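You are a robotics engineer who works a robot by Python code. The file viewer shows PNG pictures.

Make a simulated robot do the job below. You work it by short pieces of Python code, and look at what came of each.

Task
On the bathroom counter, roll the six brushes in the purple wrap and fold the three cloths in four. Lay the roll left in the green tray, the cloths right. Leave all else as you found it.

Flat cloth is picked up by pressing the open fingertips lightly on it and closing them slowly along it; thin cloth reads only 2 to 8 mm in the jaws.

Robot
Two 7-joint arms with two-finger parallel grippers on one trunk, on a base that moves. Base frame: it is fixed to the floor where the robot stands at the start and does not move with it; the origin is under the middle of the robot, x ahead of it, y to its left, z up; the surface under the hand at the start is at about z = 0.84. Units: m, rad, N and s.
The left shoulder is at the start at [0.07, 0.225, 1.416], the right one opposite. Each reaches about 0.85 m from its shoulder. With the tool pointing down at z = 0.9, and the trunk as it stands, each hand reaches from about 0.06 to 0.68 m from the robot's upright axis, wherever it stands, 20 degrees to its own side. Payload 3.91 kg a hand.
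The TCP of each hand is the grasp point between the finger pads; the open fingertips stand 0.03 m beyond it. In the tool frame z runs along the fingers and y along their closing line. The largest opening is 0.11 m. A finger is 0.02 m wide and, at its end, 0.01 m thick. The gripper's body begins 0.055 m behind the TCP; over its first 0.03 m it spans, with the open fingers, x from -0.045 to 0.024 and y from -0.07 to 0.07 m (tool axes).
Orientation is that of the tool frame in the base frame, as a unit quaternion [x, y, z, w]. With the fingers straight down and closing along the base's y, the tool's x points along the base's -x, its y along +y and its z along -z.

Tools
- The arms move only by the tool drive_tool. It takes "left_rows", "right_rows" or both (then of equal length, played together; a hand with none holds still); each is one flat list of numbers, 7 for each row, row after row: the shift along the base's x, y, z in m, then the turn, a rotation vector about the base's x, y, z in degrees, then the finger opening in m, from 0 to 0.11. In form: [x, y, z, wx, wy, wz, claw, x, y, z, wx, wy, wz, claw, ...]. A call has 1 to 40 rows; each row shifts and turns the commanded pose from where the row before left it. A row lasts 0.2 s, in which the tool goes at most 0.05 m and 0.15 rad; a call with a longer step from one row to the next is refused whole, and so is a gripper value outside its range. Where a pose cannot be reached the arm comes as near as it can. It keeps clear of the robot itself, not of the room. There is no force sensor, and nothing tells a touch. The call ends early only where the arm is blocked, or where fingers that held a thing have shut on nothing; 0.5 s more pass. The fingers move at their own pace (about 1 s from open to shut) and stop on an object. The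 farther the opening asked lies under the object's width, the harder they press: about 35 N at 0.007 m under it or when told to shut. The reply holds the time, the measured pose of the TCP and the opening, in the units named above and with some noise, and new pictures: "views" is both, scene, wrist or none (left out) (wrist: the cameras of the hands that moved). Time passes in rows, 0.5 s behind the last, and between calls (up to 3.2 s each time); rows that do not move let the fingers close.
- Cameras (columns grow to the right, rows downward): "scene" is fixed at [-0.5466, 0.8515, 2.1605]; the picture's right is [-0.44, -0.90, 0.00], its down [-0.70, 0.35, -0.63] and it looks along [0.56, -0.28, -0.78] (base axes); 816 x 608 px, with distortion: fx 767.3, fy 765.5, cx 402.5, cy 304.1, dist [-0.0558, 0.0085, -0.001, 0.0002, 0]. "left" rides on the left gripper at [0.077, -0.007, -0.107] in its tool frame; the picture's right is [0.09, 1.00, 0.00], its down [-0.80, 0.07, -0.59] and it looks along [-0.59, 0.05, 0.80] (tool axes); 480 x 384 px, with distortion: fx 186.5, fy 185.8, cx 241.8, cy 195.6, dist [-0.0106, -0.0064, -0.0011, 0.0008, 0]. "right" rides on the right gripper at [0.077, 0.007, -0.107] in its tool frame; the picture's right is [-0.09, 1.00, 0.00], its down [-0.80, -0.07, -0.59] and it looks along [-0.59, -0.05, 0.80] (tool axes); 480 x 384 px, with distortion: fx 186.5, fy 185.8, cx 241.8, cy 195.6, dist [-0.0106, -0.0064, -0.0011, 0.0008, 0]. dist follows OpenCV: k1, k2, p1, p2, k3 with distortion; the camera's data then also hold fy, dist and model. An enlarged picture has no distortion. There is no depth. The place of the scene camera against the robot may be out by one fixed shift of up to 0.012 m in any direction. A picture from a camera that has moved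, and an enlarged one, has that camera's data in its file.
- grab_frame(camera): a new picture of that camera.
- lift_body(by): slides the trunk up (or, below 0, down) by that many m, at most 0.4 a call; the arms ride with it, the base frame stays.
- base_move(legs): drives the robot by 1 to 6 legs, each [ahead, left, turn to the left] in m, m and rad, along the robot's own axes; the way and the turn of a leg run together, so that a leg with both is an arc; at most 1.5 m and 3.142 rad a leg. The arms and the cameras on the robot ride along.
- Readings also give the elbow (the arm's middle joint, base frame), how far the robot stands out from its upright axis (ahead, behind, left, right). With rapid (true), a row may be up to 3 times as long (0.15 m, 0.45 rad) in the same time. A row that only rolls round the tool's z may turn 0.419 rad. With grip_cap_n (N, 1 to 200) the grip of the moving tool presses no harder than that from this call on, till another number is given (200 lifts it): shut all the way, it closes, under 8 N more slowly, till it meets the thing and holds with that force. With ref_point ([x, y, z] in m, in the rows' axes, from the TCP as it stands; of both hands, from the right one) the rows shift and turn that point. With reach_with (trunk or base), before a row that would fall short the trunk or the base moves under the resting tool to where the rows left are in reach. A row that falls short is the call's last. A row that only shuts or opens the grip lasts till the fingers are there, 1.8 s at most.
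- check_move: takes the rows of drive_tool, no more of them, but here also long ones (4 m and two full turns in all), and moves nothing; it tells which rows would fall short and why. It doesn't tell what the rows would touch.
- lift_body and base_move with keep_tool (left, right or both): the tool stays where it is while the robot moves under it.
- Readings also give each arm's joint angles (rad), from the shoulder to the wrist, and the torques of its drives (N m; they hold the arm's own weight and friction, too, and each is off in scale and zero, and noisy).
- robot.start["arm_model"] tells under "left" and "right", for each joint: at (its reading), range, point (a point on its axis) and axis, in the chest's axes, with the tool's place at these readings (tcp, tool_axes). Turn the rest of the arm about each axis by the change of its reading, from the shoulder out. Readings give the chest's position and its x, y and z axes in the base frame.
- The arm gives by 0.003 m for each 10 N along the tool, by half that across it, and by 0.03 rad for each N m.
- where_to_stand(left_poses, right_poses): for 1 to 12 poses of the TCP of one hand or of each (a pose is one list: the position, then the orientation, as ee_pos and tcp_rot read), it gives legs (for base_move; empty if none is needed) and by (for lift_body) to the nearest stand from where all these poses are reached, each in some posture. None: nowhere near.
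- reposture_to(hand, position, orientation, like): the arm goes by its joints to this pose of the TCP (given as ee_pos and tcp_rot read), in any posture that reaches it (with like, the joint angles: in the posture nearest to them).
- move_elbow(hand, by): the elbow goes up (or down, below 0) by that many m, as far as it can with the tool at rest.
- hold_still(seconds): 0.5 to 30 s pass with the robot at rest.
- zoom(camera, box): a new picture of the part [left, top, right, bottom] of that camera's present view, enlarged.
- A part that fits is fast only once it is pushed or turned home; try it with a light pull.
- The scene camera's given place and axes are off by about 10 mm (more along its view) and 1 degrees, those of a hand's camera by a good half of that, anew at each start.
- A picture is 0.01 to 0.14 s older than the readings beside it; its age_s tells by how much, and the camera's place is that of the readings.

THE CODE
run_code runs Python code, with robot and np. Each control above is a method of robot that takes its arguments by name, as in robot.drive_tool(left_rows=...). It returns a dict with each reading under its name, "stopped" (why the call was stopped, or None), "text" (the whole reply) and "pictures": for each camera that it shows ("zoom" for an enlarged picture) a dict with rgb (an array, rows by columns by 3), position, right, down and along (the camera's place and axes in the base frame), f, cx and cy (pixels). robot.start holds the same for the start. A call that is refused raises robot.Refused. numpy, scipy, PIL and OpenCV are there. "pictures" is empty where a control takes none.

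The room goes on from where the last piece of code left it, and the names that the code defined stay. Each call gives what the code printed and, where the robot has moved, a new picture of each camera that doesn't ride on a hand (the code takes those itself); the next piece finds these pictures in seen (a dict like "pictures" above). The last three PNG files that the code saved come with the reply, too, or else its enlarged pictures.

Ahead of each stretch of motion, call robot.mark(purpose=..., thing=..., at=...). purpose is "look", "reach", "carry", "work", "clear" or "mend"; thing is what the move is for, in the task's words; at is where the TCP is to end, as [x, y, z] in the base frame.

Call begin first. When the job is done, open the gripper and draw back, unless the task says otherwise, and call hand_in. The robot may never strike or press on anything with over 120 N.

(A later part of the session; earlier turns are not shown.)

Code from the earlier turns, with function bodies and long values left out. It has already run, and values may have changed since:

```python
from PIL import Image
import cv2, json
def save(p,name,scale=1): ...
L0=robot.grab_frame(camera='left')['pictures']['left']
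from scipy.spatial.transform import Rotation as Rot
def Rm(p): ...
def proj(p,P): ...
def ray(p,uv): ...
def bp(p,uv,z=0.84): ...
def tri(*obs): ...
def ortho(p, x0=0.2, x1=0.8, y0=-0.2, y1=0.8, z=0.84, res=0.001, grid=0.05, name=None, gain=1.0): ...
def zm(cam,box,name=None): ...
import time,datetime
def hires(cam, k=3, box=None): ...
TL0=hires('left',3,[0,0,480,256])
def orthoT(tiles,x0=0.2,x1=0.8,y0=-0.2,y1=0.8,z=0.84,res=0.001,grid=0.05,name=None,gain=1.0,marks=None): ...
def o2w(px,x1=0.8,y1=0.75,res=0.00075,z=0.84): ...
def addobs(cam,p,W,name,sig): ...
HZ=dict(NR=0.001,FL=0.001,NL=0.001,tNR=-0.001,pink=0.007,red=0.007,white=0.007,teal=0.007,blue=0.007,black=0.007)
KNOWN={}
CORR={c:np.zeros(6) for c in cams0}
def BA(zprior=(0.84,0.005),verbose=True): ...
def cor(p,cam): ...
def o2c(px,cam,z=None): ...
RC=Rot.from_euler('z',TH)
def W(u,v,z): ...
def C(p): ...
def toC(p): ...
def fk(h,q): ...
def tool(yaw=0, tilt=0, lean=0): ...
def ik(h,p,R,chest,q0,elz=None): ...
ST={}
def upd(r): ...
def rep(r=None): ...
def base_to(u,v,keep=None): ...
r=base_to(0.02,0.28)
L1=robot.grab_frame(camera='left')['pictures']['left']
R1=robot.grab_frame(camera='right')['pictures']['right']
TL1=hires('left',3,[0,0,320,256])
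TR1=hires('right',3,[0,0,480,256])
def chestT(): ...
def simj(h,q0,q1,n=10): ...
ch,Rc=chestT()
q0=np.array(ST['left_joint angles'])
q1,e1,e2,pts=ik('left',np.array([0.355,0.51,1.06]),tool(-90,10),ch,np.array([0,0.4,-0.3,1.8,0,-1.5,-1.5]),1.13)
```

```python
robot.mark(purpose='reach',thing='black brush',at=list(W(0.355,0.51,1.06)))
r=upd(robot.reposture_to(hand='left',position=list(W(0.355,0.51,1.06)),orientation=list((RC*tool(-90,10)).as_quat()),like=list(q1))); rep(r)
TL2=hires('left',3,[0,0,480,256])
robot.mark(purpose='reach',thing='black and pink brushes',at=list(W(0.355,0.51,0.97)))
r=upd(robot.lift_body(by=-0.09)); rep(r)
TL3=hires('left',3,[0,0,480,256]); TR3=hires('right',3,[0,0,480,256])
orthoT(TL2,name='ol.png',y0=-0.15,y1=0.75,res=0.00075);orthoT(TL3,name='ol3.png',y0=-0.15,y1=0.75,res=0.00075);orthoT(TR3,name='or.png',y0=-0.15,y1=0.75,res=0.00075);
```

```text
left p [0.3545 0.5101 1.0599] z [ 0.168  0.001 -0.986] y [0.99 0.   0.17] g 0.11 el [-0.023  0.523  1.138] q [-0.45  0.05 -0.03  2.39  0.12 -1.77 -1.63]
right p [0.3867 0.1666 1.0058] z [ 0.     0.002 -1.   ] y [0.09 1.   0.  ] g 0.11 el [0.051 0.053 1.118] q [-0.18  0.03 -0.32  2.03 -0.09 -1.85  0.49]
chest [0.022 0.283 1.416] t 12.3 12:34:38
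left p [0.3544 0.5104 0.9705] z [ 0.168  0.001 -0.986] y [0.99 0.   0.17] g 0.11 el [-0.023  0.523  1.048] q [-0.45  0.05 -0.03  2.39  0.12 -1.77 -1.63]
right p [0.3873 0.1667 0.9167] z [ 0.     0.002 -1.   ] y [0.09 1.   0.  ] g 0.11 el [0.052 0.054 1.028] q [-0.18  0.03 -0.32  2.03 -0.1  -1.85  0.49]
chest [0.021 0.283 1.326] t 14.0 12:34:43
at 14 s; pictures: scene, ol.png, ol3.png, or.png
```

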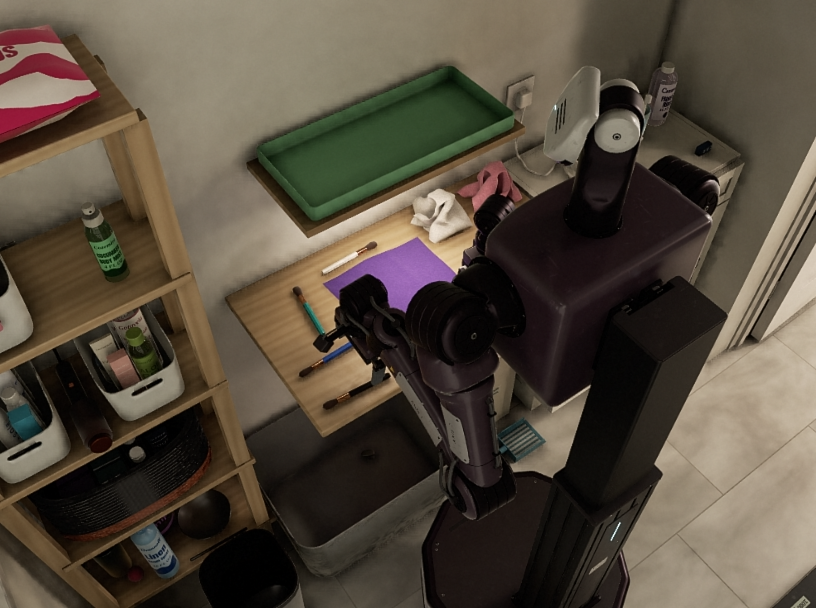

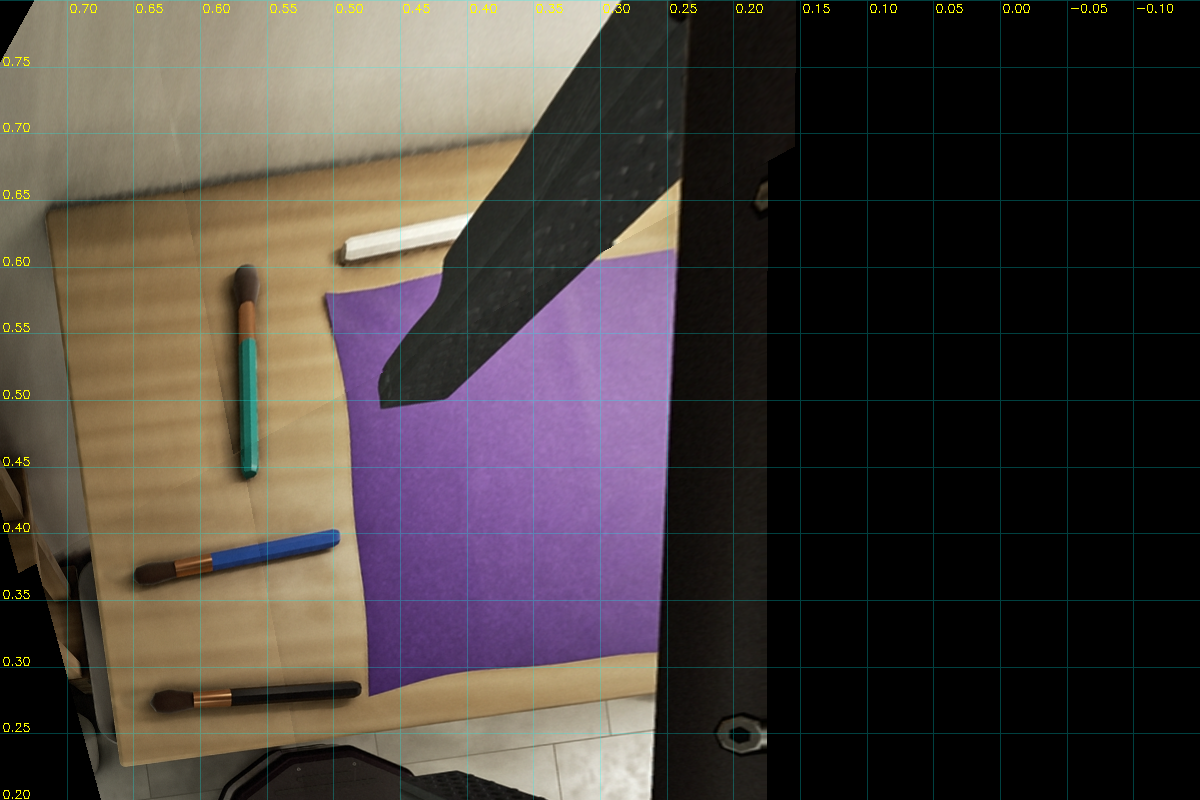

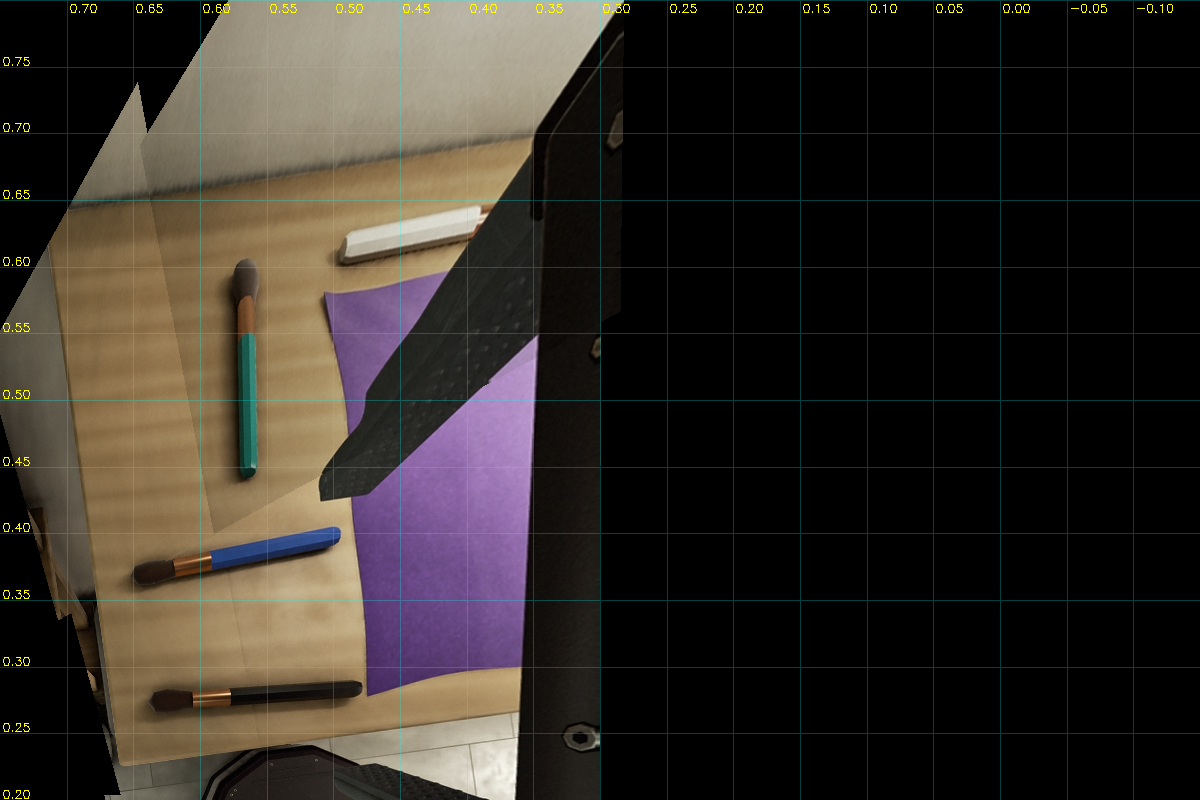

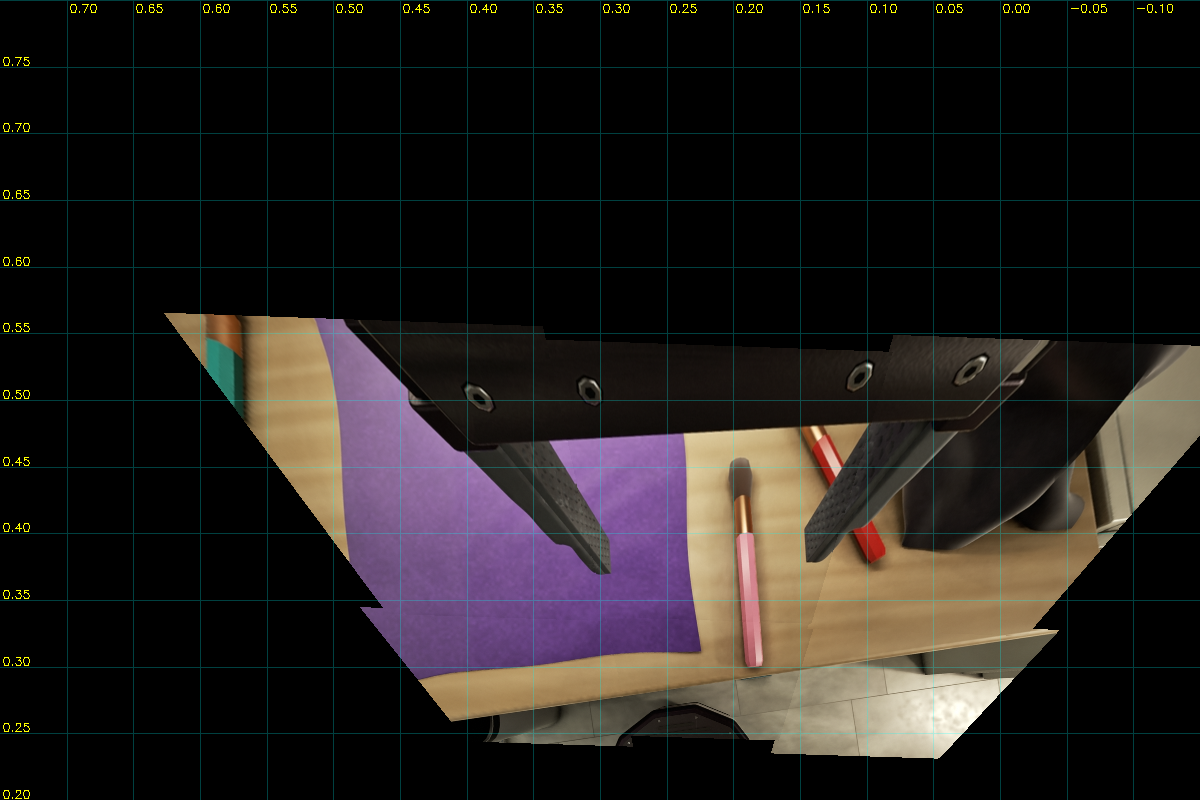

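```python
for n,px in dict(FL=(325,293),NL=(369,696),black=(231,697),blue=(212,562),teal=(247,339),tNL=(121,766)).items(): addobs('left',TL2[0],o2w(px),n,0.003)
for n,px in dict(FL=(324,292),NL=(367,696),black=(230,697),blue=(212,561),teal=(247,334),tNL=(119,766)).items(): addobs('left',TL3[0],o2w(px),n,0.003)
for n,px in dict(NR=(701,653),pink=(745,533),grey=(904,544)).items(): addobs('right',TR3[0],o2w(px),n,0.003)
addobs('left',L0,o2w((107,753)),'tNL',0.003);addobs('left',L1,o2w((104,754)),'tNL',0.003);HZ['tNL']=-0.001
PTS,ZT=BA()
for n in PTS: print(n,np.round(C(PTS[n]),4))
def oc(tiles,cam,**k): return orthoT(toC(cor(tiles,cam)),**k)
oc(TL3,'left',name='a.png',x0=0.3,x1=0.76,y0=0.25,y1=0.65,res=0.0005,z=ZT+0.0065)
oc(TR1,'right',name='b.png',x0=0.3,x1=0.76,y0=-0.05,y1=0.35,res=0.0005,z=ZT+0.0065)
oc(TL0,'left',name='c.png',x0=0.3,x1=0.76,y0=0.0,y1=0.65,res=0.0005,z=ZT+0.0065);
```

```text
cost 17.271097238199896 zt 0.8401140988008 0.0033937118223122563
left [-0.0009 -0.006  -0.0058  0.0082  0.0018 -0.0028] [0.0011 0.0022 0.003  0.004  0.0028 0.0025]
right [ 0.     -0.0009 -0.0034 -0.0008  0.0003  0.0045] [0.0016 0.0021 0.003  0.004  0.003  0.0026]
scene [-0.005  -0.0051  0.0128  0.0092 -0.0089  0.0155] [0.0071 0.0076 0.0058 0.0046 0.0042 0.003 ]
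FL [0.5752 0.5189 0.8415] [0.0015 0.0011 0.0036]
FR [0.6085 0.2602 0.8411] [0.0036 0.0035 0.0037]
NL [0.275  0.4845 0.8406] [0.0007 0.0008 0.0035]
NR [0.3083 0.2247 0.8407] [0.0011 0.0014 0.0035]
black [0.2728 0.5885 0.8476] [0.0007 0.0007 0.0036]
blue [0.3717 0.6028 0.8479] [0.0009 0.0007 0.0036]
grey [0.3886 0.0718 0.8418] [0.0015 0.0016 0.0037]
pink [0.3936 0.1921 0.847 ] [0.0013 0.0014 0.0035]
red [0.463  0.1379 0.8465] [0.0015 0.0016 0.0036]
tNL [0.2221 0.67   0.8388] [0.0009 0.0008 0.0037]
tNR [ 0.3302 -0.0863  0.8393] [0.0018 0.0023 0.0036]
teal [0.5366 0.5775 0.8465] [0.0015 0.0009 0.0036]
white [0.617  0.4142 0.848 ] [0.0023 0.0017 0.0037]
FL [0.6434 0.4315 0.8415]
FR [0.6394 0.1707 0.8411]
NL [0.3413 0.4402 0.8406]
NR [0.3372 0.1784 0.8407]
black [0.354  0.5435 0.8476]
blue [0.4539 0.5436 0.8479]
grey [0.3948 0.0156 0.8418]
pink [0.417  0.1339 0.847 ]
red [0.478  0.0704 0.8465]
tNL [0.3155 0.6314 0.8388]
tNR [ 0.3145 -0.1326  0.8393]
teal [0.6135 0.495  0.8465]
white [0.6698 0.3219 0.848 ]
at 14 s; pictures: a.png, b.png, c.png
```

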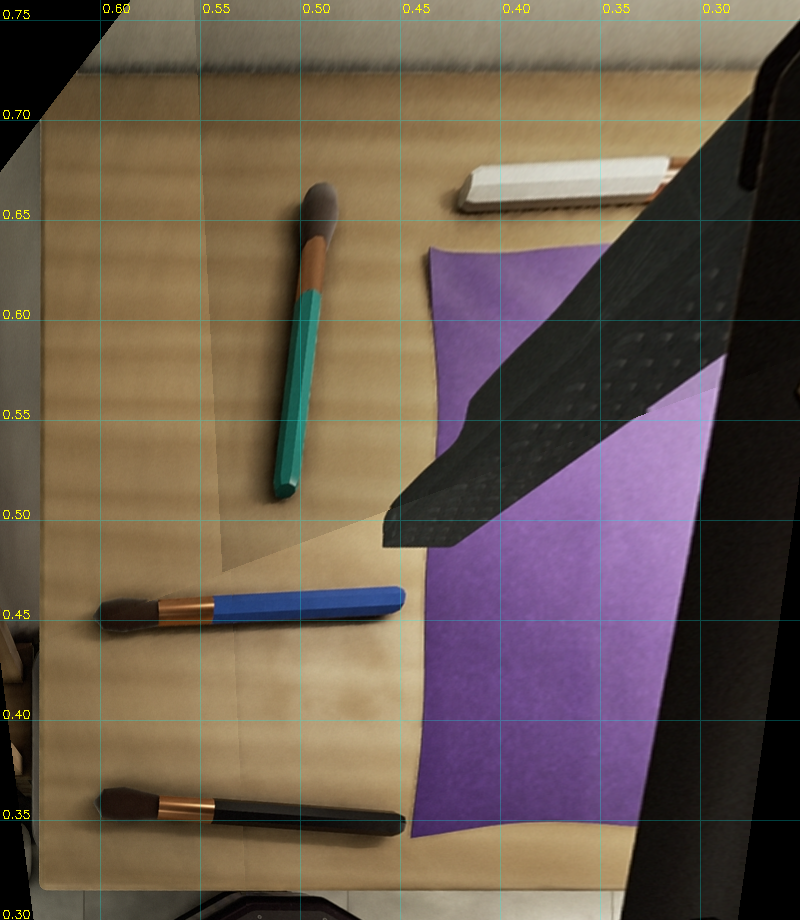

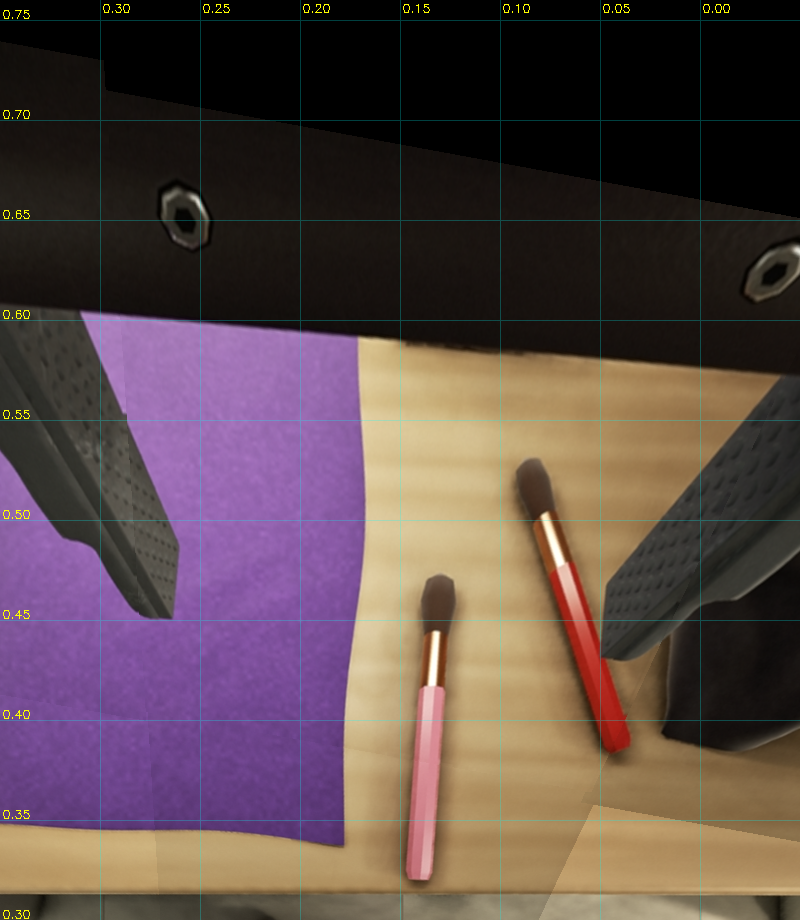

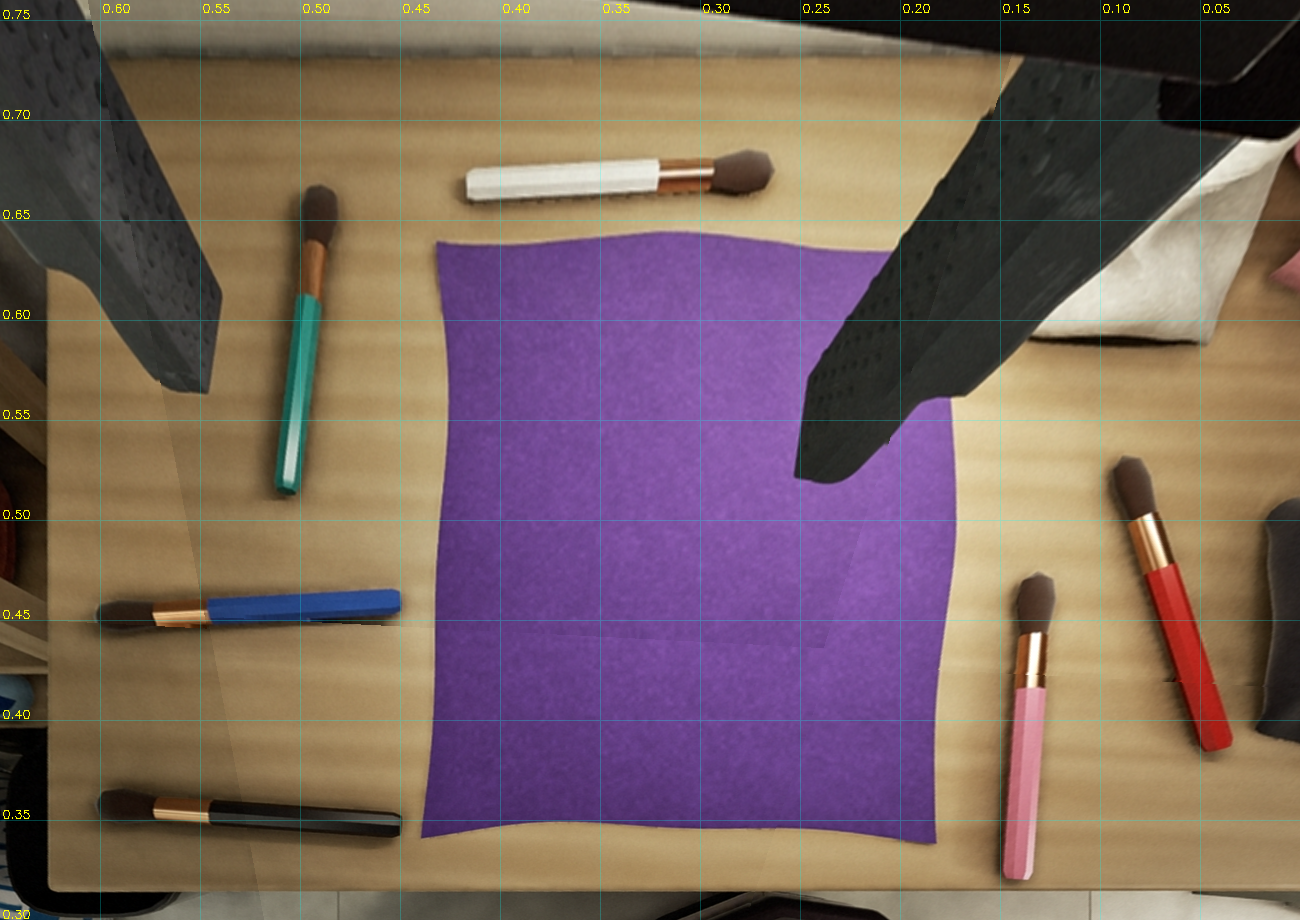

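```python
def toolpose(h): return np.array(ST[h+'_ee_pos']),Rot.from_quat(ST[h+'_tcp_rot'])
ims=[];FZ={}
for h in ('left','right'):
    p,R=toolpose(h); row=[]
    for sgn in (-1,1):
        full=cor(robot.grab_frame(camera=h)['pictures'][h],h)
        uv=proj(full,p+R.apply([0,0.055*sgn,0.03]))
        z=zm(h,[int(uv[0]-40),int(uv[1]-24),int(uv[0]+40),int(uv[1]+40)]); FZ[h,sgn]=z
        im=z['rgb'].copy(); im=(255*(im/255.)**0.7).astype(np.uint8)
        for x in (-0.01,0.01):
            for y in (0.055,0.065):
                q=proj(cor(z,h),p+R.apply([x,y*sgn,0.03])); cv2.drawMarker(im,(int(q[0]),int(q[1])),(255,0,0),cv2.MARKER_CROSS,8,1); print(h,sgn,x,y,np.round(q))
        row.append(im)
    ims.append(np.hstack(row))
Image.fromarray(np.vstack(ims)).save('a.png')
```

```text
left -1 -0.01 0.055 [252. 207.]
left -1 -0.01 0.065 [183. 202.]
left -1 0.01 0.055 [237.  86.]
left -1 0.01 0.065 [163.  80.]
left 1 -0.01 0.055 [225. 202.]
left 1 -0.01 0.065 [289. 207.]
left 1 0.01 0.055 [264.  89.]
left 1 0.01 0.065 [333.  95.]
right -1 -0.01 0.055 [261. 204.]
right -1 -0.01 0.065 [197. 209.]
right -1 0.01 0.055 [221.  88.]
right -1 0.01 0.065 [152.  94.]
right 1 -0.01 0.055 [237. 206.]
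right 1 -0.01 0.065 [306. 200.]
right 1 0.01 0.055 [253.  81.]
right 1 0.01 0.065 [327.  74.]
at 14 s; pictures: a.png
```

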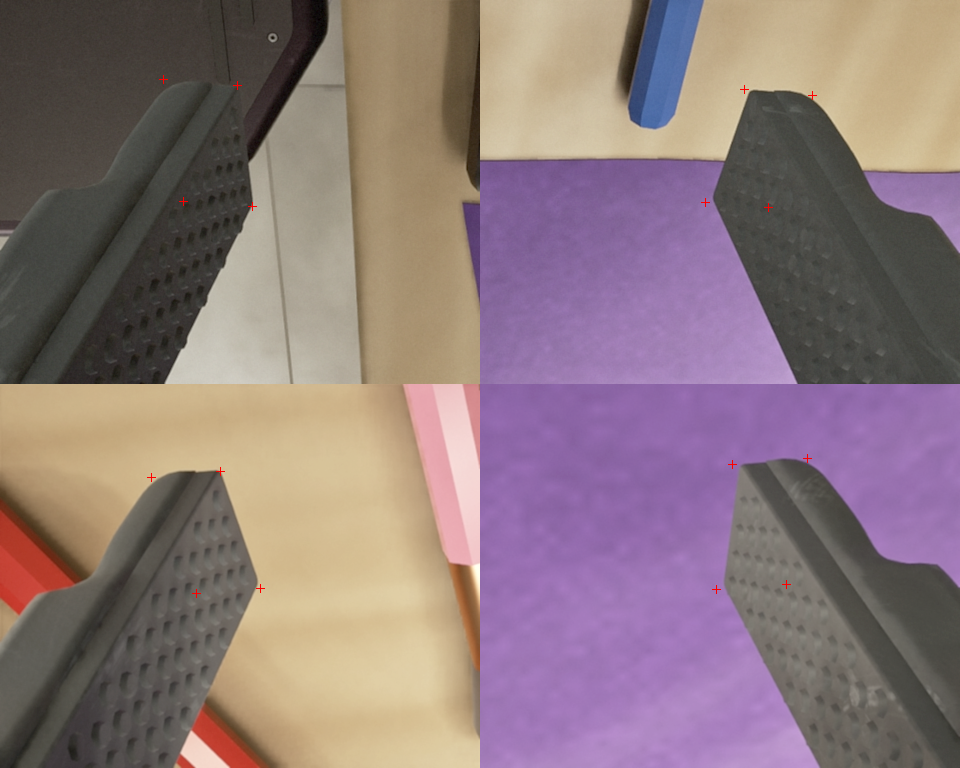

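```python
tipobs={('left',-1):[(237,85),(252,204)],('left',1):[(271,91),(234,198)],('right',-1):[(220,87),(258,198)],('right',1):[(261,81),(245,199)]}
for (h,sgn),uvs in tipobs.items():
    p,R=toolpose(h); z=FZ[h,sgn]
    for x,uv in zip((0.0097,-0.0097),uvs):
        n='tip%s%d%.0f'%(h,sgn,x*1000); KNOWN[n]=p+R.apply([x,0.055*sgn,0.0298])
        addobs(h,z,z['position']+ray(z,uv)*0.1,n,0.002)
PTS,ZT=BA(verbose=False); print(ZT,{c:np.round(CORR[c],4) for c in CORR})
for n in ('black','blue','pink','red','white','teal','NL','NR'): print(n,np.round(C(PTS[n]),4))
from scipy.spatial.transform import Slerp
CMD={}
def sync(h):
    CMD[h]=[C(ST[h+'_ee_pos']),RC.inv()*Rot.from_quat(ST[h+'_tcp_rot']),float(ST[h+'_grip_width']) if h not in CMD else CMD[h][2]]
for h in ('left','right'): sync(h)
TIP=np.array([0,0,0.03])
class Path:
    """rows for one hand in the counter frame; positions are those of the fingertip centre"""
    def __init__(s,h):
        s.h=h; p,R,g=CMD[h]; s.rows=[]; s.p=p+R.apply(TIP); s.R=R; s.g=g
    def _add(s,p,R,g): s.rows.append((np.array(p,float),R,float(g))); s.p=np.array(p,float); s.R=R; s.g=float(g)
    def curve(s,fp,R=None,g=None,v=0.2,n=None,ease=True,rwin=(0,1),gwin=(0,1),fR=None,w=0.14):
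        R0=s.R; R=R0 if R is None else R; g0=s.g; g=g0 if g is None else g
        rv=(R*R0.inv()).as_rotvec()
        def win(t,w_): return float(np.clip((t-w_[0])/(w_[1]-w_[0]),0,1))
        if fR is None: fR=lambda t: Rot.from_rotvec(rv*win(t,rwin))*R0
        ts=np.linspace(0,1,201); P=np.array([fp(t) for t in ts]); Rs=[fR(t) for t in ts]
        T=np.array([p-r.apply(TIP) for p,r in zip(P,Rs)])
        dl=np.maximum(np.linalg.norm(np.diff(P,axis=0),axis=1),np.linalg.norm(np.diff(T,axis=0),axis=1))/min(v*0.2,0.046)
        da=np.array([(b*a.inv()).magnitude() for a,b in zip(Rs[:-1],Rs[1:])])/w
        c=np.maximum(dl,da)+1e-7
        if ease:
            cum=np.r_[0,np.cumsum(c)]; mid=(cum[1:]+cum[:-1])/2
            e0,e1=(ease,ease) if isinstance(ease,bool) else ease
            f=np.ones_like(mid)
            if e0: f=np.minimum(f,np.sqrt(np.clip(mid/1.0,0.12,1)))
            if e1: f=np.minimum(f,np.sqrt(np.clip((cum[-1]-mid)/1.0,0.12,1)))
            c=c/f
        cum=np.r_[0,np.cumsum(c)]; N=max(int(np.ceil(cum[-1]-1e-3)),n or 1,1)
        for k in range(1,N+1):
            t=float(np.interp(cum[-1]*k/N,cum,ts)); s._add(fp(t),fR(t),g0+(g-g0)*win(k/N,gwin))
        return s
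    def line(s,p,R=None,g=None,**k):
        p0=s.p.copy(); p=np.array(p,float); return s.curve(lambda t:p0+(p-p0)*t,R,g,**k)
    def by(s,d,R=None,g=None,**k): return s.line(s.p+np.array(d),R,g,**k)
    def bez(s,cps,R=None,g=None,**k):
        P=[s.p.copy()]+[np.array(c,float) for c in cps]
        def f(t):
            Q=P
            while len(Q)>1: Q=[a+(b-a)*t for a,b in zip(Q[:-1],Q[1:])]
            return Q[0]
        return s.curve(f,R,g,**k)
    def arch(s,p,z0,z1=None,R=None,g=None,**k):
        z1=z0 if z1 is None else z1; p=np.array(p,float); a=np.r_[s.p[:2],z0]; b=np.r_[p[:2],z1]
        return s.bez([a,a,b,b,p],R,g,**k)
    def hold(s,n=1,g=None):
        for i in range(n): s._add(s.p,s.R,s.g if g is None else g)
        return s
    def grip(s,g,n=1):
        g0=s.g
        for i in range(n): s._add(s.p,s.R,g0+(g-g0)*(i+1)/n)
        return s
    def flat(s):
        p,R,g=CMD[s.h]; out=[]
        for pt,Rn,gn in s.rows:
            pn=pt-Rn.apply(TIP)
            out.append(list(RC.apply(pn-p))+list(np.degrees(RC.apply((Rn*R.inv()).as_rotvec())))+[float(np.clip(gn,0,0.11))]); p,R=pn,Rn
        return out
def pad(*ps):
    n=max(len(p.rows) for p in ps)
    for p in ps: p.hold(n-len(p.rows))
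def check(*ps):
    pad(*ps); fl={p.h+'_rows':[float(x) for r in p.flat()[:40] for x in r] for p in ps}
    r=robot.check_move(**fl); print(len(ps[0].rows),'rows:',r['text']); return r
def go(*ps,quiet=False,**kw):
    pad(*ps); fl={p.h:p.flat() for p in ps}; n=len(ps[0].rows); t=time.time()
    for i in range(0,n,40):
        r=upd(robot.drive_tool(**{h+'_rows':[float(x) for row in f[i:i+40] for x in row] for h,f in fl.items()},**kw))
        extra=[l for l in r['text'].split('\n') if not any(l.startswith(k) for k in ('clock','left_','right_','trunk travel','robot x','stands out','chest'))]
        if extra: print(extra)
        for p in ps:
            pt,Rn,gn=p.rows[min(i+39,n-1)]; CMD[p.h]=[pt-Rn.apply(TIP),Rn,gn]
        if r.get('stopped') or any('short' in l or 'block' in l for l in extra):
            print('STOPPED',r.get('stopped'))
            for p in ps: sync(p.h)
            break
    if not quiet:
        for p in ps:
            h=p.h; pm=C(ST[h+'_ee_pos']); Rmm=RC.inv()*Rot.from_quat(ST[h+'_tcp_rot'])
            print(h,'tip',np.round(pm+Rmm.apply(TIP),4),'err mm',np.round((pm-CMD[h][0])*1000,1),'deg',np.round(np.degrees((Rmm*CMD[h][1].inv()).as_rotvec()),1),'g',ST[h+'_grip_width'],'el',np.round(C(ST[h+'_elbow']),2),'q',np.round(ST[h+'_joint angles'],2))
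        print('rows',n,'chest z',ST['chest position'][2],'clock',ST['clock'],'wall %.0fs'%(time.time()-t),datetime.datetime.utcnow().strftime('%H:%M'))
    return r
def mark(purpose,thing,P):
    robot.mark(purpose=purpose,thing=thing,at=[float(x) for x in RC.apply(P.p-P.R.apply(TIP))])
def look(h,name=None,scale=2,rot=False):
    p=robot.grab_frame(camera=h)['pictures'][h]
    if name: save(p,name,scale)
    return p
```

```text
0.8395954885878143 {'left': array([-0.0012, -0.0056, -0.0053,  0.0096,  0.0024, -0.0034]), 'right': array([-0.0005, -0.0006, -0.0026,  0.    ,  0.0011,  0.004 ]), 'scene': array([-0.0047, -0.0051,  0.0132,  0.0091, -0.0091,  0.0146])}
black [0.3539 0.5433 0.8472]
blue [0.4539 0.5434 0.8474]
pink [0.4175 0.1335 0.8465]
red [0.4784 0.07   0.846 ]
white [0.6699 0.3219 0.8474]
teal [0.6136 0.4949 0.8459]
NL [0.3413 0.44   0.8401]
NR [0.3376 0.1779 0.8402]
at 14 s; pictures: none, as the robot has not moved
```

```python
ZT=0.8396
BR=dict(black=((0.3478,0.448),(0.3588,0.602)),blue=((0.4607,0.448),(0.4515,0.602)),teal=((0.513,0.508),(0.667,0.489)),white=((0.667,0.417),(0.674,0.263)),pink=((0.3203,0.1402),(0.473,0.1297)),red=((0.385,0.041),(0.531,0.085)))
def bg(n,s=0.074):
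    a,b=map(np.array,BR[n]); d=(b-a)/np.linalg.norm(b-a); return a+d*s,np.degrees(np.arctan2(d[1],d[0]))
for n in BR: print(n,bg(n))
def tool2(yaw=0,tilt=0,pitch=0):
    # pitch: about the closing line, >0 fingers point away from the camera side ; tilt: about v, >0 toward the wall
    return Rot.from_euler('y',-tilt,degrees=True)*Rot.from_euler('z',yaw,degrees=True)*Rot.from_euler('y',-pitch,degrees=True)*Rot.from_quat([0,1,0,0])
p,a=bg('black'); PL=Path('left').bez([[p[0],p[1],0.89],[p[0],p[1],ZT+0.003]],tool2(a-180,5),0.036,v=0.12,rwin=(0,0.6),gwin=(0,0.4))
p,a=bg('pink'); PR=Path('right').bez([[p[0],p[1],0.885],[p[0],p[1],0.875],[p[0],p[1],ZT+0.0025]],tool2(a),0.036,v=0.1,n=len(PL.rows),rwin=(0,0.6),gwin=(0,0.4))
check(PL,PR)
mark('reach','black and pink brushes',PL); go(PL,PR)
zm('left',[120,60,360,252],'a.png');zm('right',[120,60,360,252],'b.png');
```

```text
black (array([0.35307228, 0.52181194]), np.float64(85.91438322002513))
blue (array([0.45628709, 0.5218683 ]), np.float64(93.41880149495381))
teal (array([0.58644314, 0.49893883]), np.float64(-7.03341645969494))
white (array([0.67036017, 0.34307633]), np.float64(-87.39743779750019))
pink (array([0.39412567, 0.13512358]), np.float64(-3.933596495628152))
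red (array([0.45585238, 0.06235277]), np.float64(16.771223818630418))
6 rows: every row is in reach
["left joints allow a turn about the tool's z of: [1.745, -5.585]", "right joints allow a turn about the tool's z of: [3.491, 0.0]"]
left tip [0.3532 0.5211 0.8426] err mm [-0.  -0.8  0. ] deg [ 0.1 -0.2 -0.1] g 0.0359 el [-0.03  0.5   1.05] q [-0.47 -0.02  0.03  2.13  0.1  -1.57 -1.78]
right tip [0.3934 0.1347 0.8414] err mm [-0.8 -0.4 -0.7] deg [-0.1 -0.1 -0.1] g 0.0363 el [0.04 0.07 1.03] q [-0.22 -0.02 -0.14  1.93 -0.34 -1.72  0.54]
rows 6 chest z 1.3262 clock 16.4 wall 3s 12:37
at 16 s; pictures: scene, a.png, b.png
```

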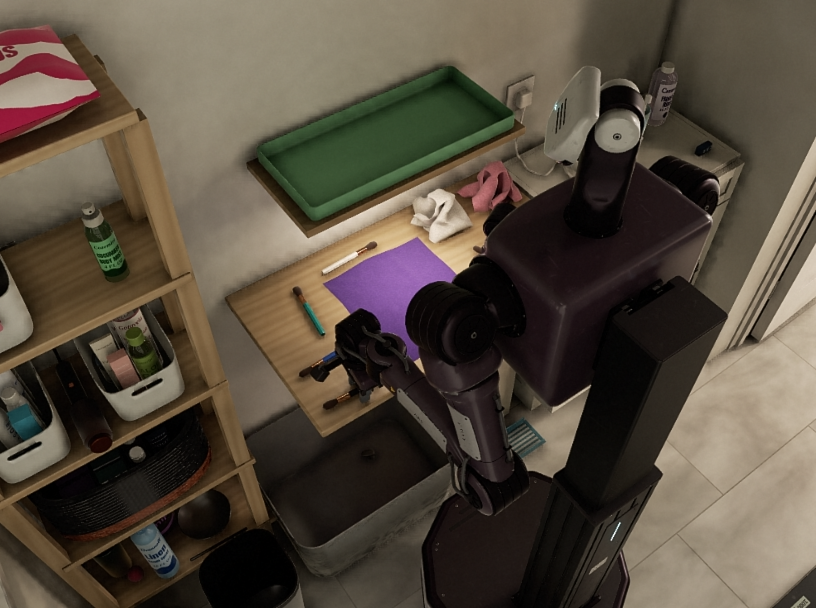

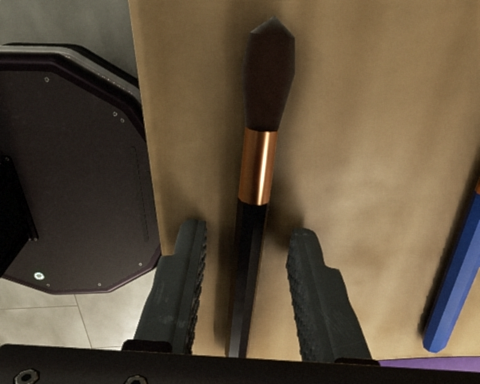

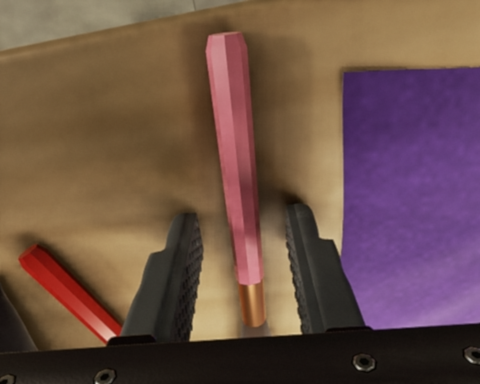

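```python
PL=Path('left').grip(0.0);PR=Path('right').grip(0.0)
mark('reach','black and pink brushes',PL); go(PL,PR,grip_cap_n=15)
VC=0.303; UM=0.462
ZB=ZT+0.002   # top of the wrap
PL=Path('left').arch([UM+0.0155,VC-0.003,ZB+0.0045],0.885,0.885,tool2(-90,12),v=0.22,rwin=(0.1,0.8))
PR=Path('right').arch([UM-0.0155,VC-0.003,ZB+0.0045],0.89,0.885,tool2(90,12),v=0.22,rwin=(0.12,0.85))
check(PL);check(PR);
```

```text
["left joints allow a turn about the tool's z of: [1.745, -5.585]", "right joints allow a turn about the tool's z of: [3.491, 0.0]"]
left tip [0.3533 0.5218 0.8424] err mm [ 0.1  0.1 -0.2] deg [-0.1 -0.1 -0.1] g 0.0125 el [-0.03  0.5   1.05] q [-0.47 -0.03  0.04  2.13  0.1  -1.57 -1.78]
right tip [0.3923 0.1351 0.8419] err mm [-1.9  0.1 -0.2] deg [-0.1 -0.1 -0.1] g 0.0125 el [0.04 0.06 1.03] q [-0.22 -0.02 -0.15  1.93 -0.34 -1.72  0.54]
rows 1 chest z 1.3262 clock 18.7 wall 3s 12:37
8 rows: every row is in reach
15 rows: right hand would fall short: row 2, 3, 4, 5, 6, 7, 8, 9, 10, 11, 12, 13 (row 2: the arm would meet the robot's body; short by 0.005 m and 0.035 rad; another posture of the arm reaches the last pose; with reach_with the robot looks for a place from which the rows are in reach)
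at 19 s; pictures: scene
```

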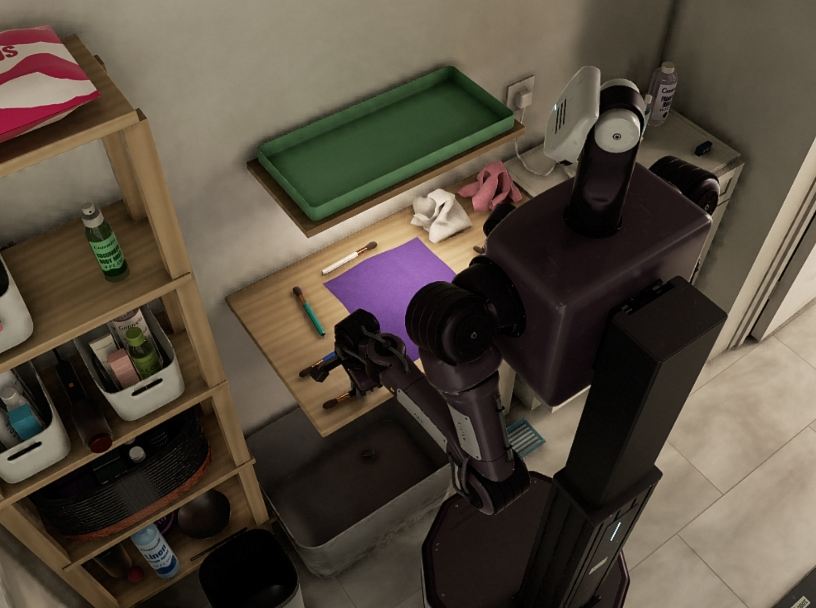

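```python
def sm(t,a=0,b=1):
    x=np.clip((t-a)/(b-a),0,1); return x*x*(3-2*x)
a0=bg('pink')[1]
def mkPR(tm,zz):
    fR=lambda t: tool2(a0+(90-a0)*sm(t,0.25,0.85), tm*sm(t,0.04,0.3)+(12-tm)*sm(t,0.6,0.9))
    return Path('right').arch([UM-0.0155,VC-0.003,ZB+0.0045],zz,zz-0.01,fR=fR,v=0.22)
for tm in (12,18,25,32):
    print(tm,end=' ');check(mkPR(tm,0.915))
```

```text
12 16 rows: right hand would fall short: row 7, 8, 9, 10, 11, 12, 13, 14 (row 7: the arm would meet the robot's body; short by 0.008 m and 0.087 rad; another posture of the arm reaches the last pose; with reach_with the robot looks for a place from which the rows are in reach)
18 17 rows: right hand would fall short: row 13 (row 13: the arm would meet the robot's body; short by 0.01 m and 0.122 rad; another posture of the arm reaches the last pose; with reach_with the robot looks for a place from which the rows are in reach)
25 18 rows: every row is in reach
32 19 rows: every row is in reach
at 19 s; pictures: scene
```

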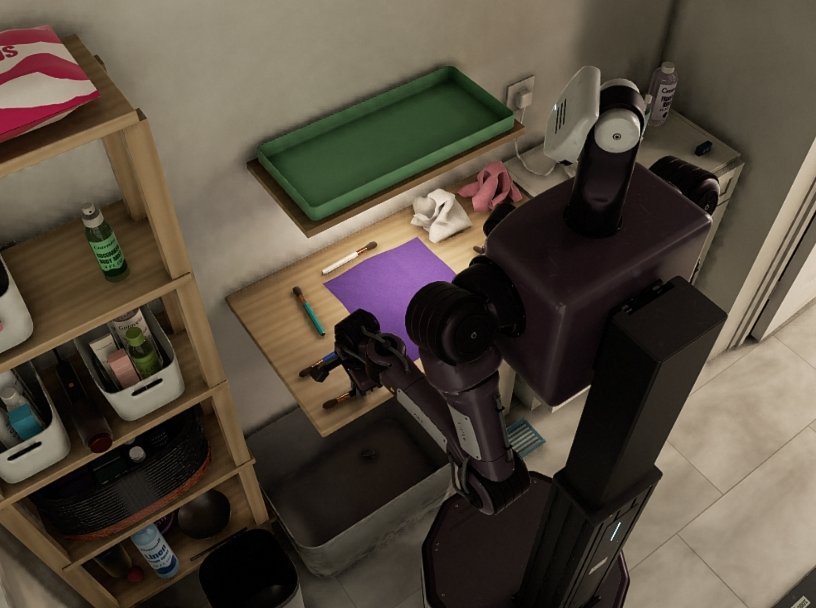

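```python
PL=Path('left').arch([UM+0.0155,VC-0.003,ZB+0.0045],0.885,0.885,tool2(-90,12),v=0.2,rwin=(0.1,0.8))
mark('carry','black brush',PL); go(PL)
zm('left',[120,60,360,252],'a.png')
TT=hires('left',2,[0,0,480,192]); oc(TT,'left',name='b.png',x0=0.3,x1=0.7,y0=0.15,y1=0.6,res=0.0006,z=ZT+0.008);
look('right','r.png');
```

```text
["left joints allow a turn about the tool's z of: [4.712, -2.443]"]
left tip [0.4779 0.299  0.8458] err mm [ 0.2 -1.  -0.3] deg [ 0.  -0.3 -0.3] g 0.0125 el [0.14 0.52 1.03] q [ 0.12  0.07 -0.67  1.66  0.15 -1.54 -1.05]
rows 9 chest z 1.3262 clock 21.3 wall 7s 12:38
at 21 s; pictures: scene, a.png, b.png, r.png
```

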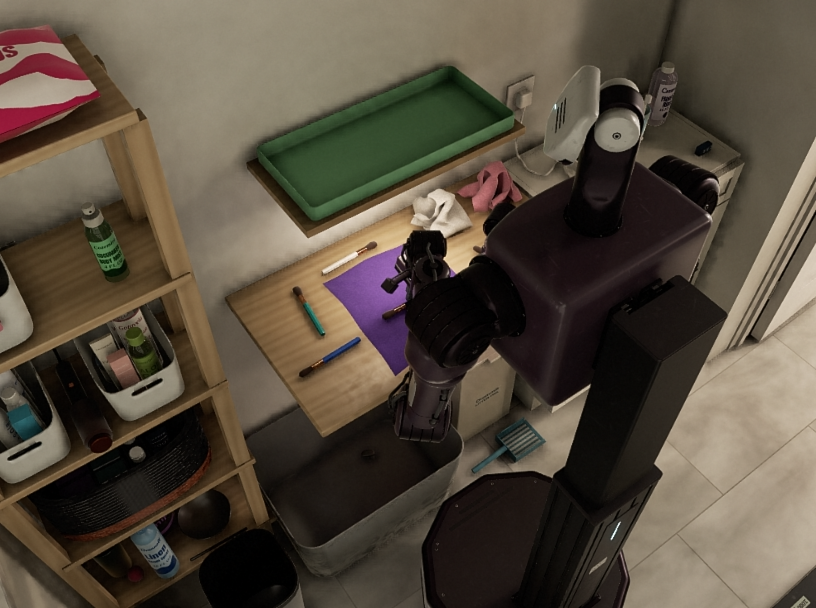

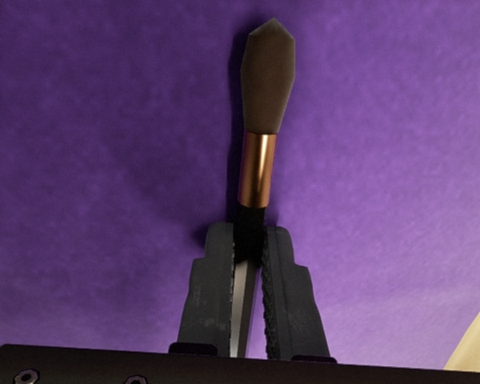

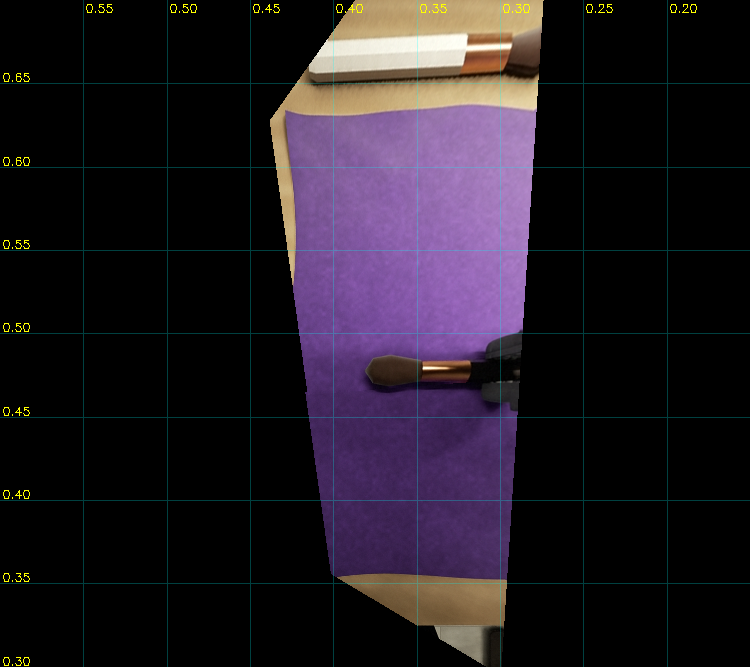

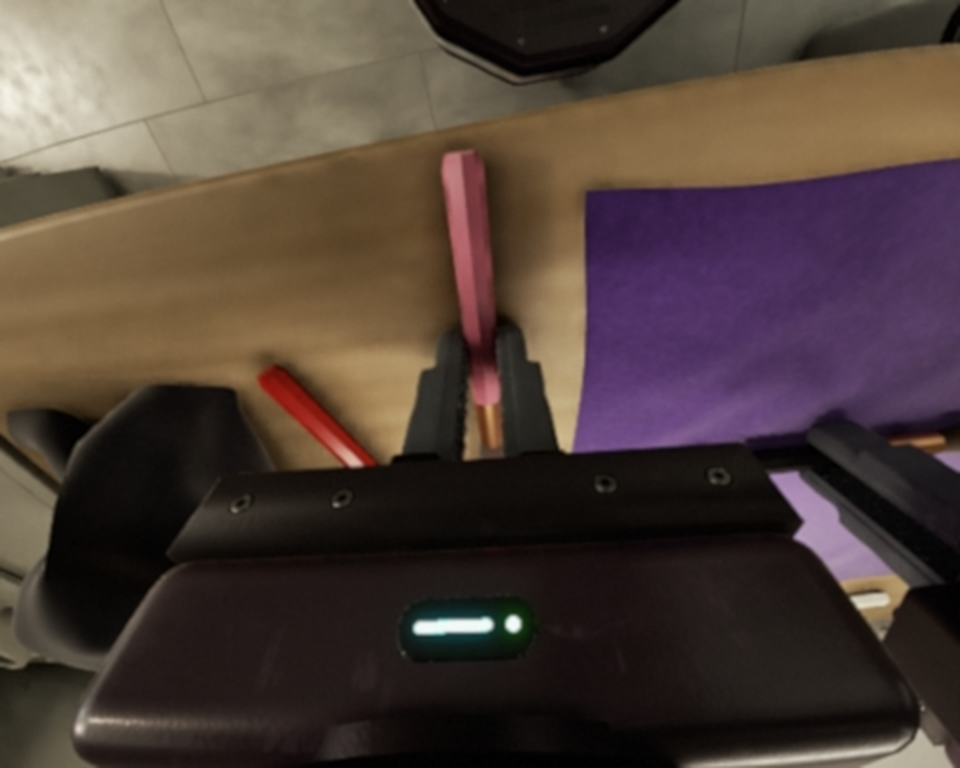

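```python
PL=Path('left').grip(0.022); mark('clear','black brush',PL); go(PL,quiet=True)
p,a=bg('teal'); Rt=tool2(a,0,25)
PL=Path('left').arch([p[0],p[1],ZT+0.006],0.885,0.885,Rt,0.036,v=0.2,rwin=(0.12,0.8),gwin=(0.25,0.6))
PR=mkPR(25,0.915)
check(PL,PR)
mark('carry','pink brush (left hand reaches for the teal brush)',PR); go(PL,PR)
zm('left',[120,60,360,252],'a.png');zm('right',[120,60,360,252],'b.png');
```

```text
["left joints allow a turn about the tool's z of: [4.712, -2.443]"]
18 rows: every row is in reach
["left joints allow a turn about the tool's z of: [5.411, -0.349]", "right joints allow a turn about the tool's z of: [4.712, -3.491]"]
left tip [0.5865 0.4986 0.8447] err mm [ 0.1 -0.4 -0.9] deg [0.1 0.  0. ] g 0.0345 el [0.13 0.48 1.03] q [ 0.07 -0.09  0.08  1.61  0.02 -1.24 -0.23]
right tip [0.445  0.3003 0.8461] err mm [-1.6  0.2 -0. ] deg [ 0.2 -0.3  0.1] g 0.0125 el [0.15 0.06 1.03] q [ 0.17  0.04 -0.65  1.63 -0.76 -1.56 -0.18]
rows 18 chest z 1.3261 clock 28.1 wall 16s 12:39
at 28 s; pictures: scene, a.png, b.png
```

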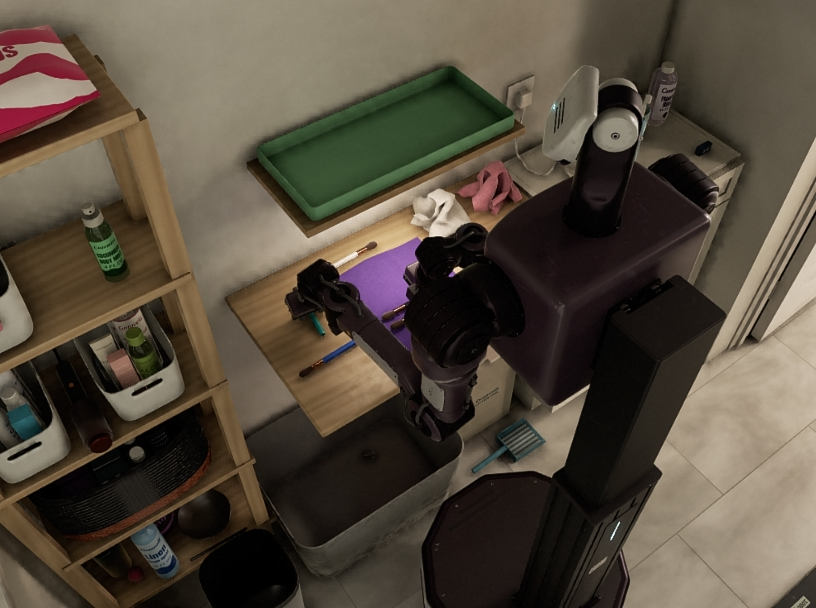

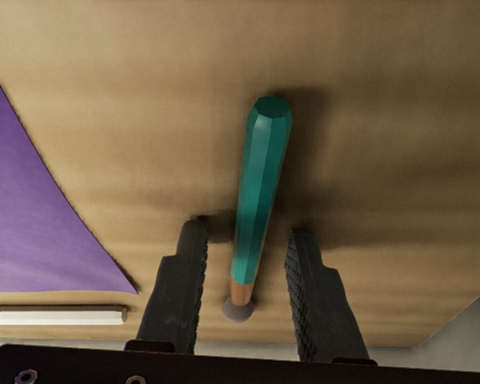

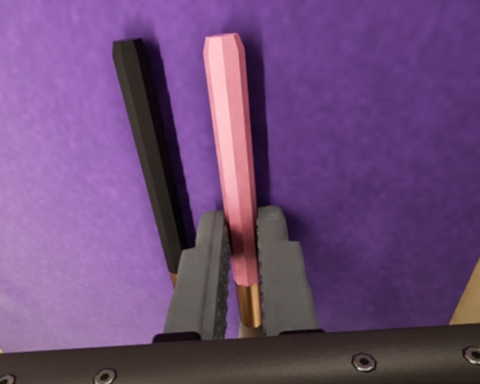

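```python
PL=Path('left').grip(0.0);PR=Path('right').grip(0.021)
mark('reach','teal brush',PL); go(PL,PR)
TT=hires('right',3,[160,0,320,256]); oc(TT,'right',name='b.png',x0=0.38,x1=0.54,y0=0.2,y1=0.42,res=0.00025,z=ZB+0.006,grid=0.02);
```

```text
["left joints allow a turn about the tool's z of: [5.411, -0.349]", "right joints allow a turn about the tool's z of: [4.712, -3.491]"]
left tip [0.5868 0.4988 0.8451] err mm [ 0.3 -0.3 -0.5] deg [ 0.4 -0.  -0. ] g 0.0125 el [0.13 0.48 1.03] q [ 0.07 -0.08  0.07  1.61  0.03 -1.24 -0.23]
right tip [0.4449 0.3003 0.8462] err mm [-1.6  0.4  0.1] deg [-0.1 -0.   0.2] g 0.0216 el [0.15 0.06 1.03] q [ 0.17  0.04 -0.64  1.62 -0.76 -1.56 -0.18]
rows 1 chest z 1.3262 clock 30.4 wall 6s 12:39
at 30 s; pictures: scene, b.png
```

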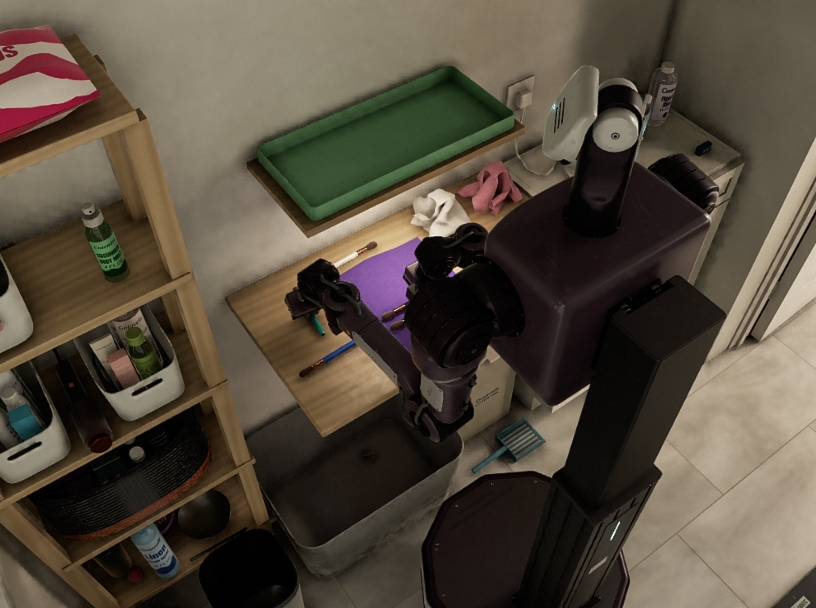

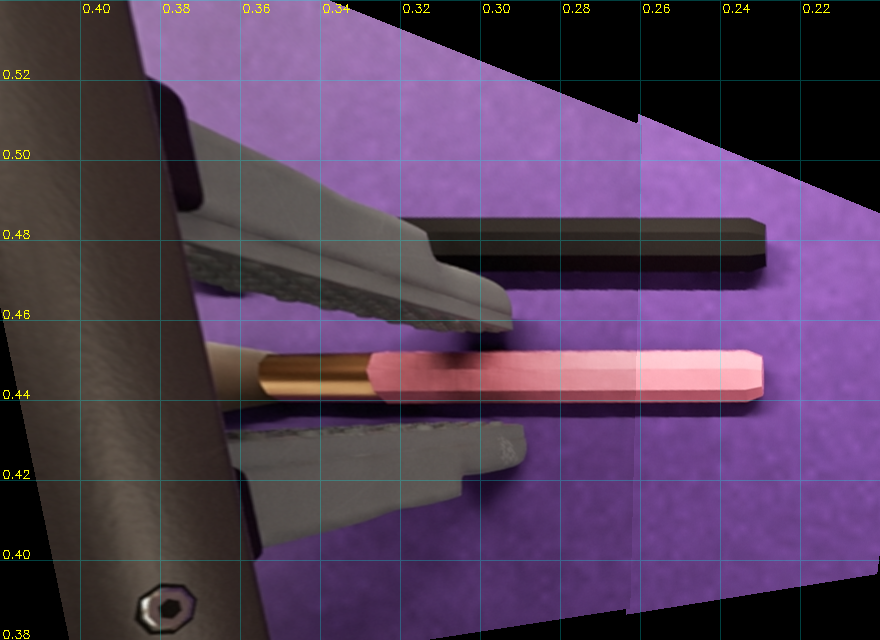

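```python
p,a=bg('red'); Rr=tool2(a,0,25)
fR=lambda t: tool2(90+(a-90)*sm(t,0.1,0.85),12*(1-sm(t,0.4,0.85)),25*sm(t,0.05,0.5))
PR=Path('right').arch([p[0],p[1],ZT+0.006],0.89,0.89,fR=fR,g=0.032,v=0.2,gwin=(0.25,0.6))
a0=bg('teal')[1]
fL=lambda t: tool2(a0+(-90-a0)*sm(t,0.15,0.85),6*sm(t,0.3,0.8),25)
PL=Path('left').hold(2).arch([0.4625,0.307,ZB+0.0195],0.875,0.89,fR=fL,v=0.2)
check(PL,PR)
mark('carry','teal brush (right hand reaches for the red brush)',PL); go(PL,PR)
zm('left',[120,60,360,252],'a.png');zm('right',[120,60,360,252],'b.png');
```

```text
15 rows: every row is in reach
["left joints allow a turn about the tool's z of: [4.189, -2.793]", "right joints allow a turn about the tool's z of: [0.175, -4.538]"]
left tip [0.4628 0.3064 0.861 ] err mm [ 0.2 -0.5 -0.1] deg [-0.1 -0.3 -0.1] g 0.0125 el [0.24 0.65 1.11] q [ 0.58  0.56 -0.92  1.66 -1.16 -0.51  0.53]
right tip [0.4539 0.0624 0.8451] err mm [-2.  -0.  -0.5] deg [ 0.1 -0.1  0. ] g 0.0306 el [0.02 0.08 1.03] q [-0.31 -0.1   0.24  1.98 -0.62 -1.21  0.07]
rows 15 chest z 1.326 clock 36.4 wall 12s 12:40
at 36 s; pictures: scene, a.png, b.png
```

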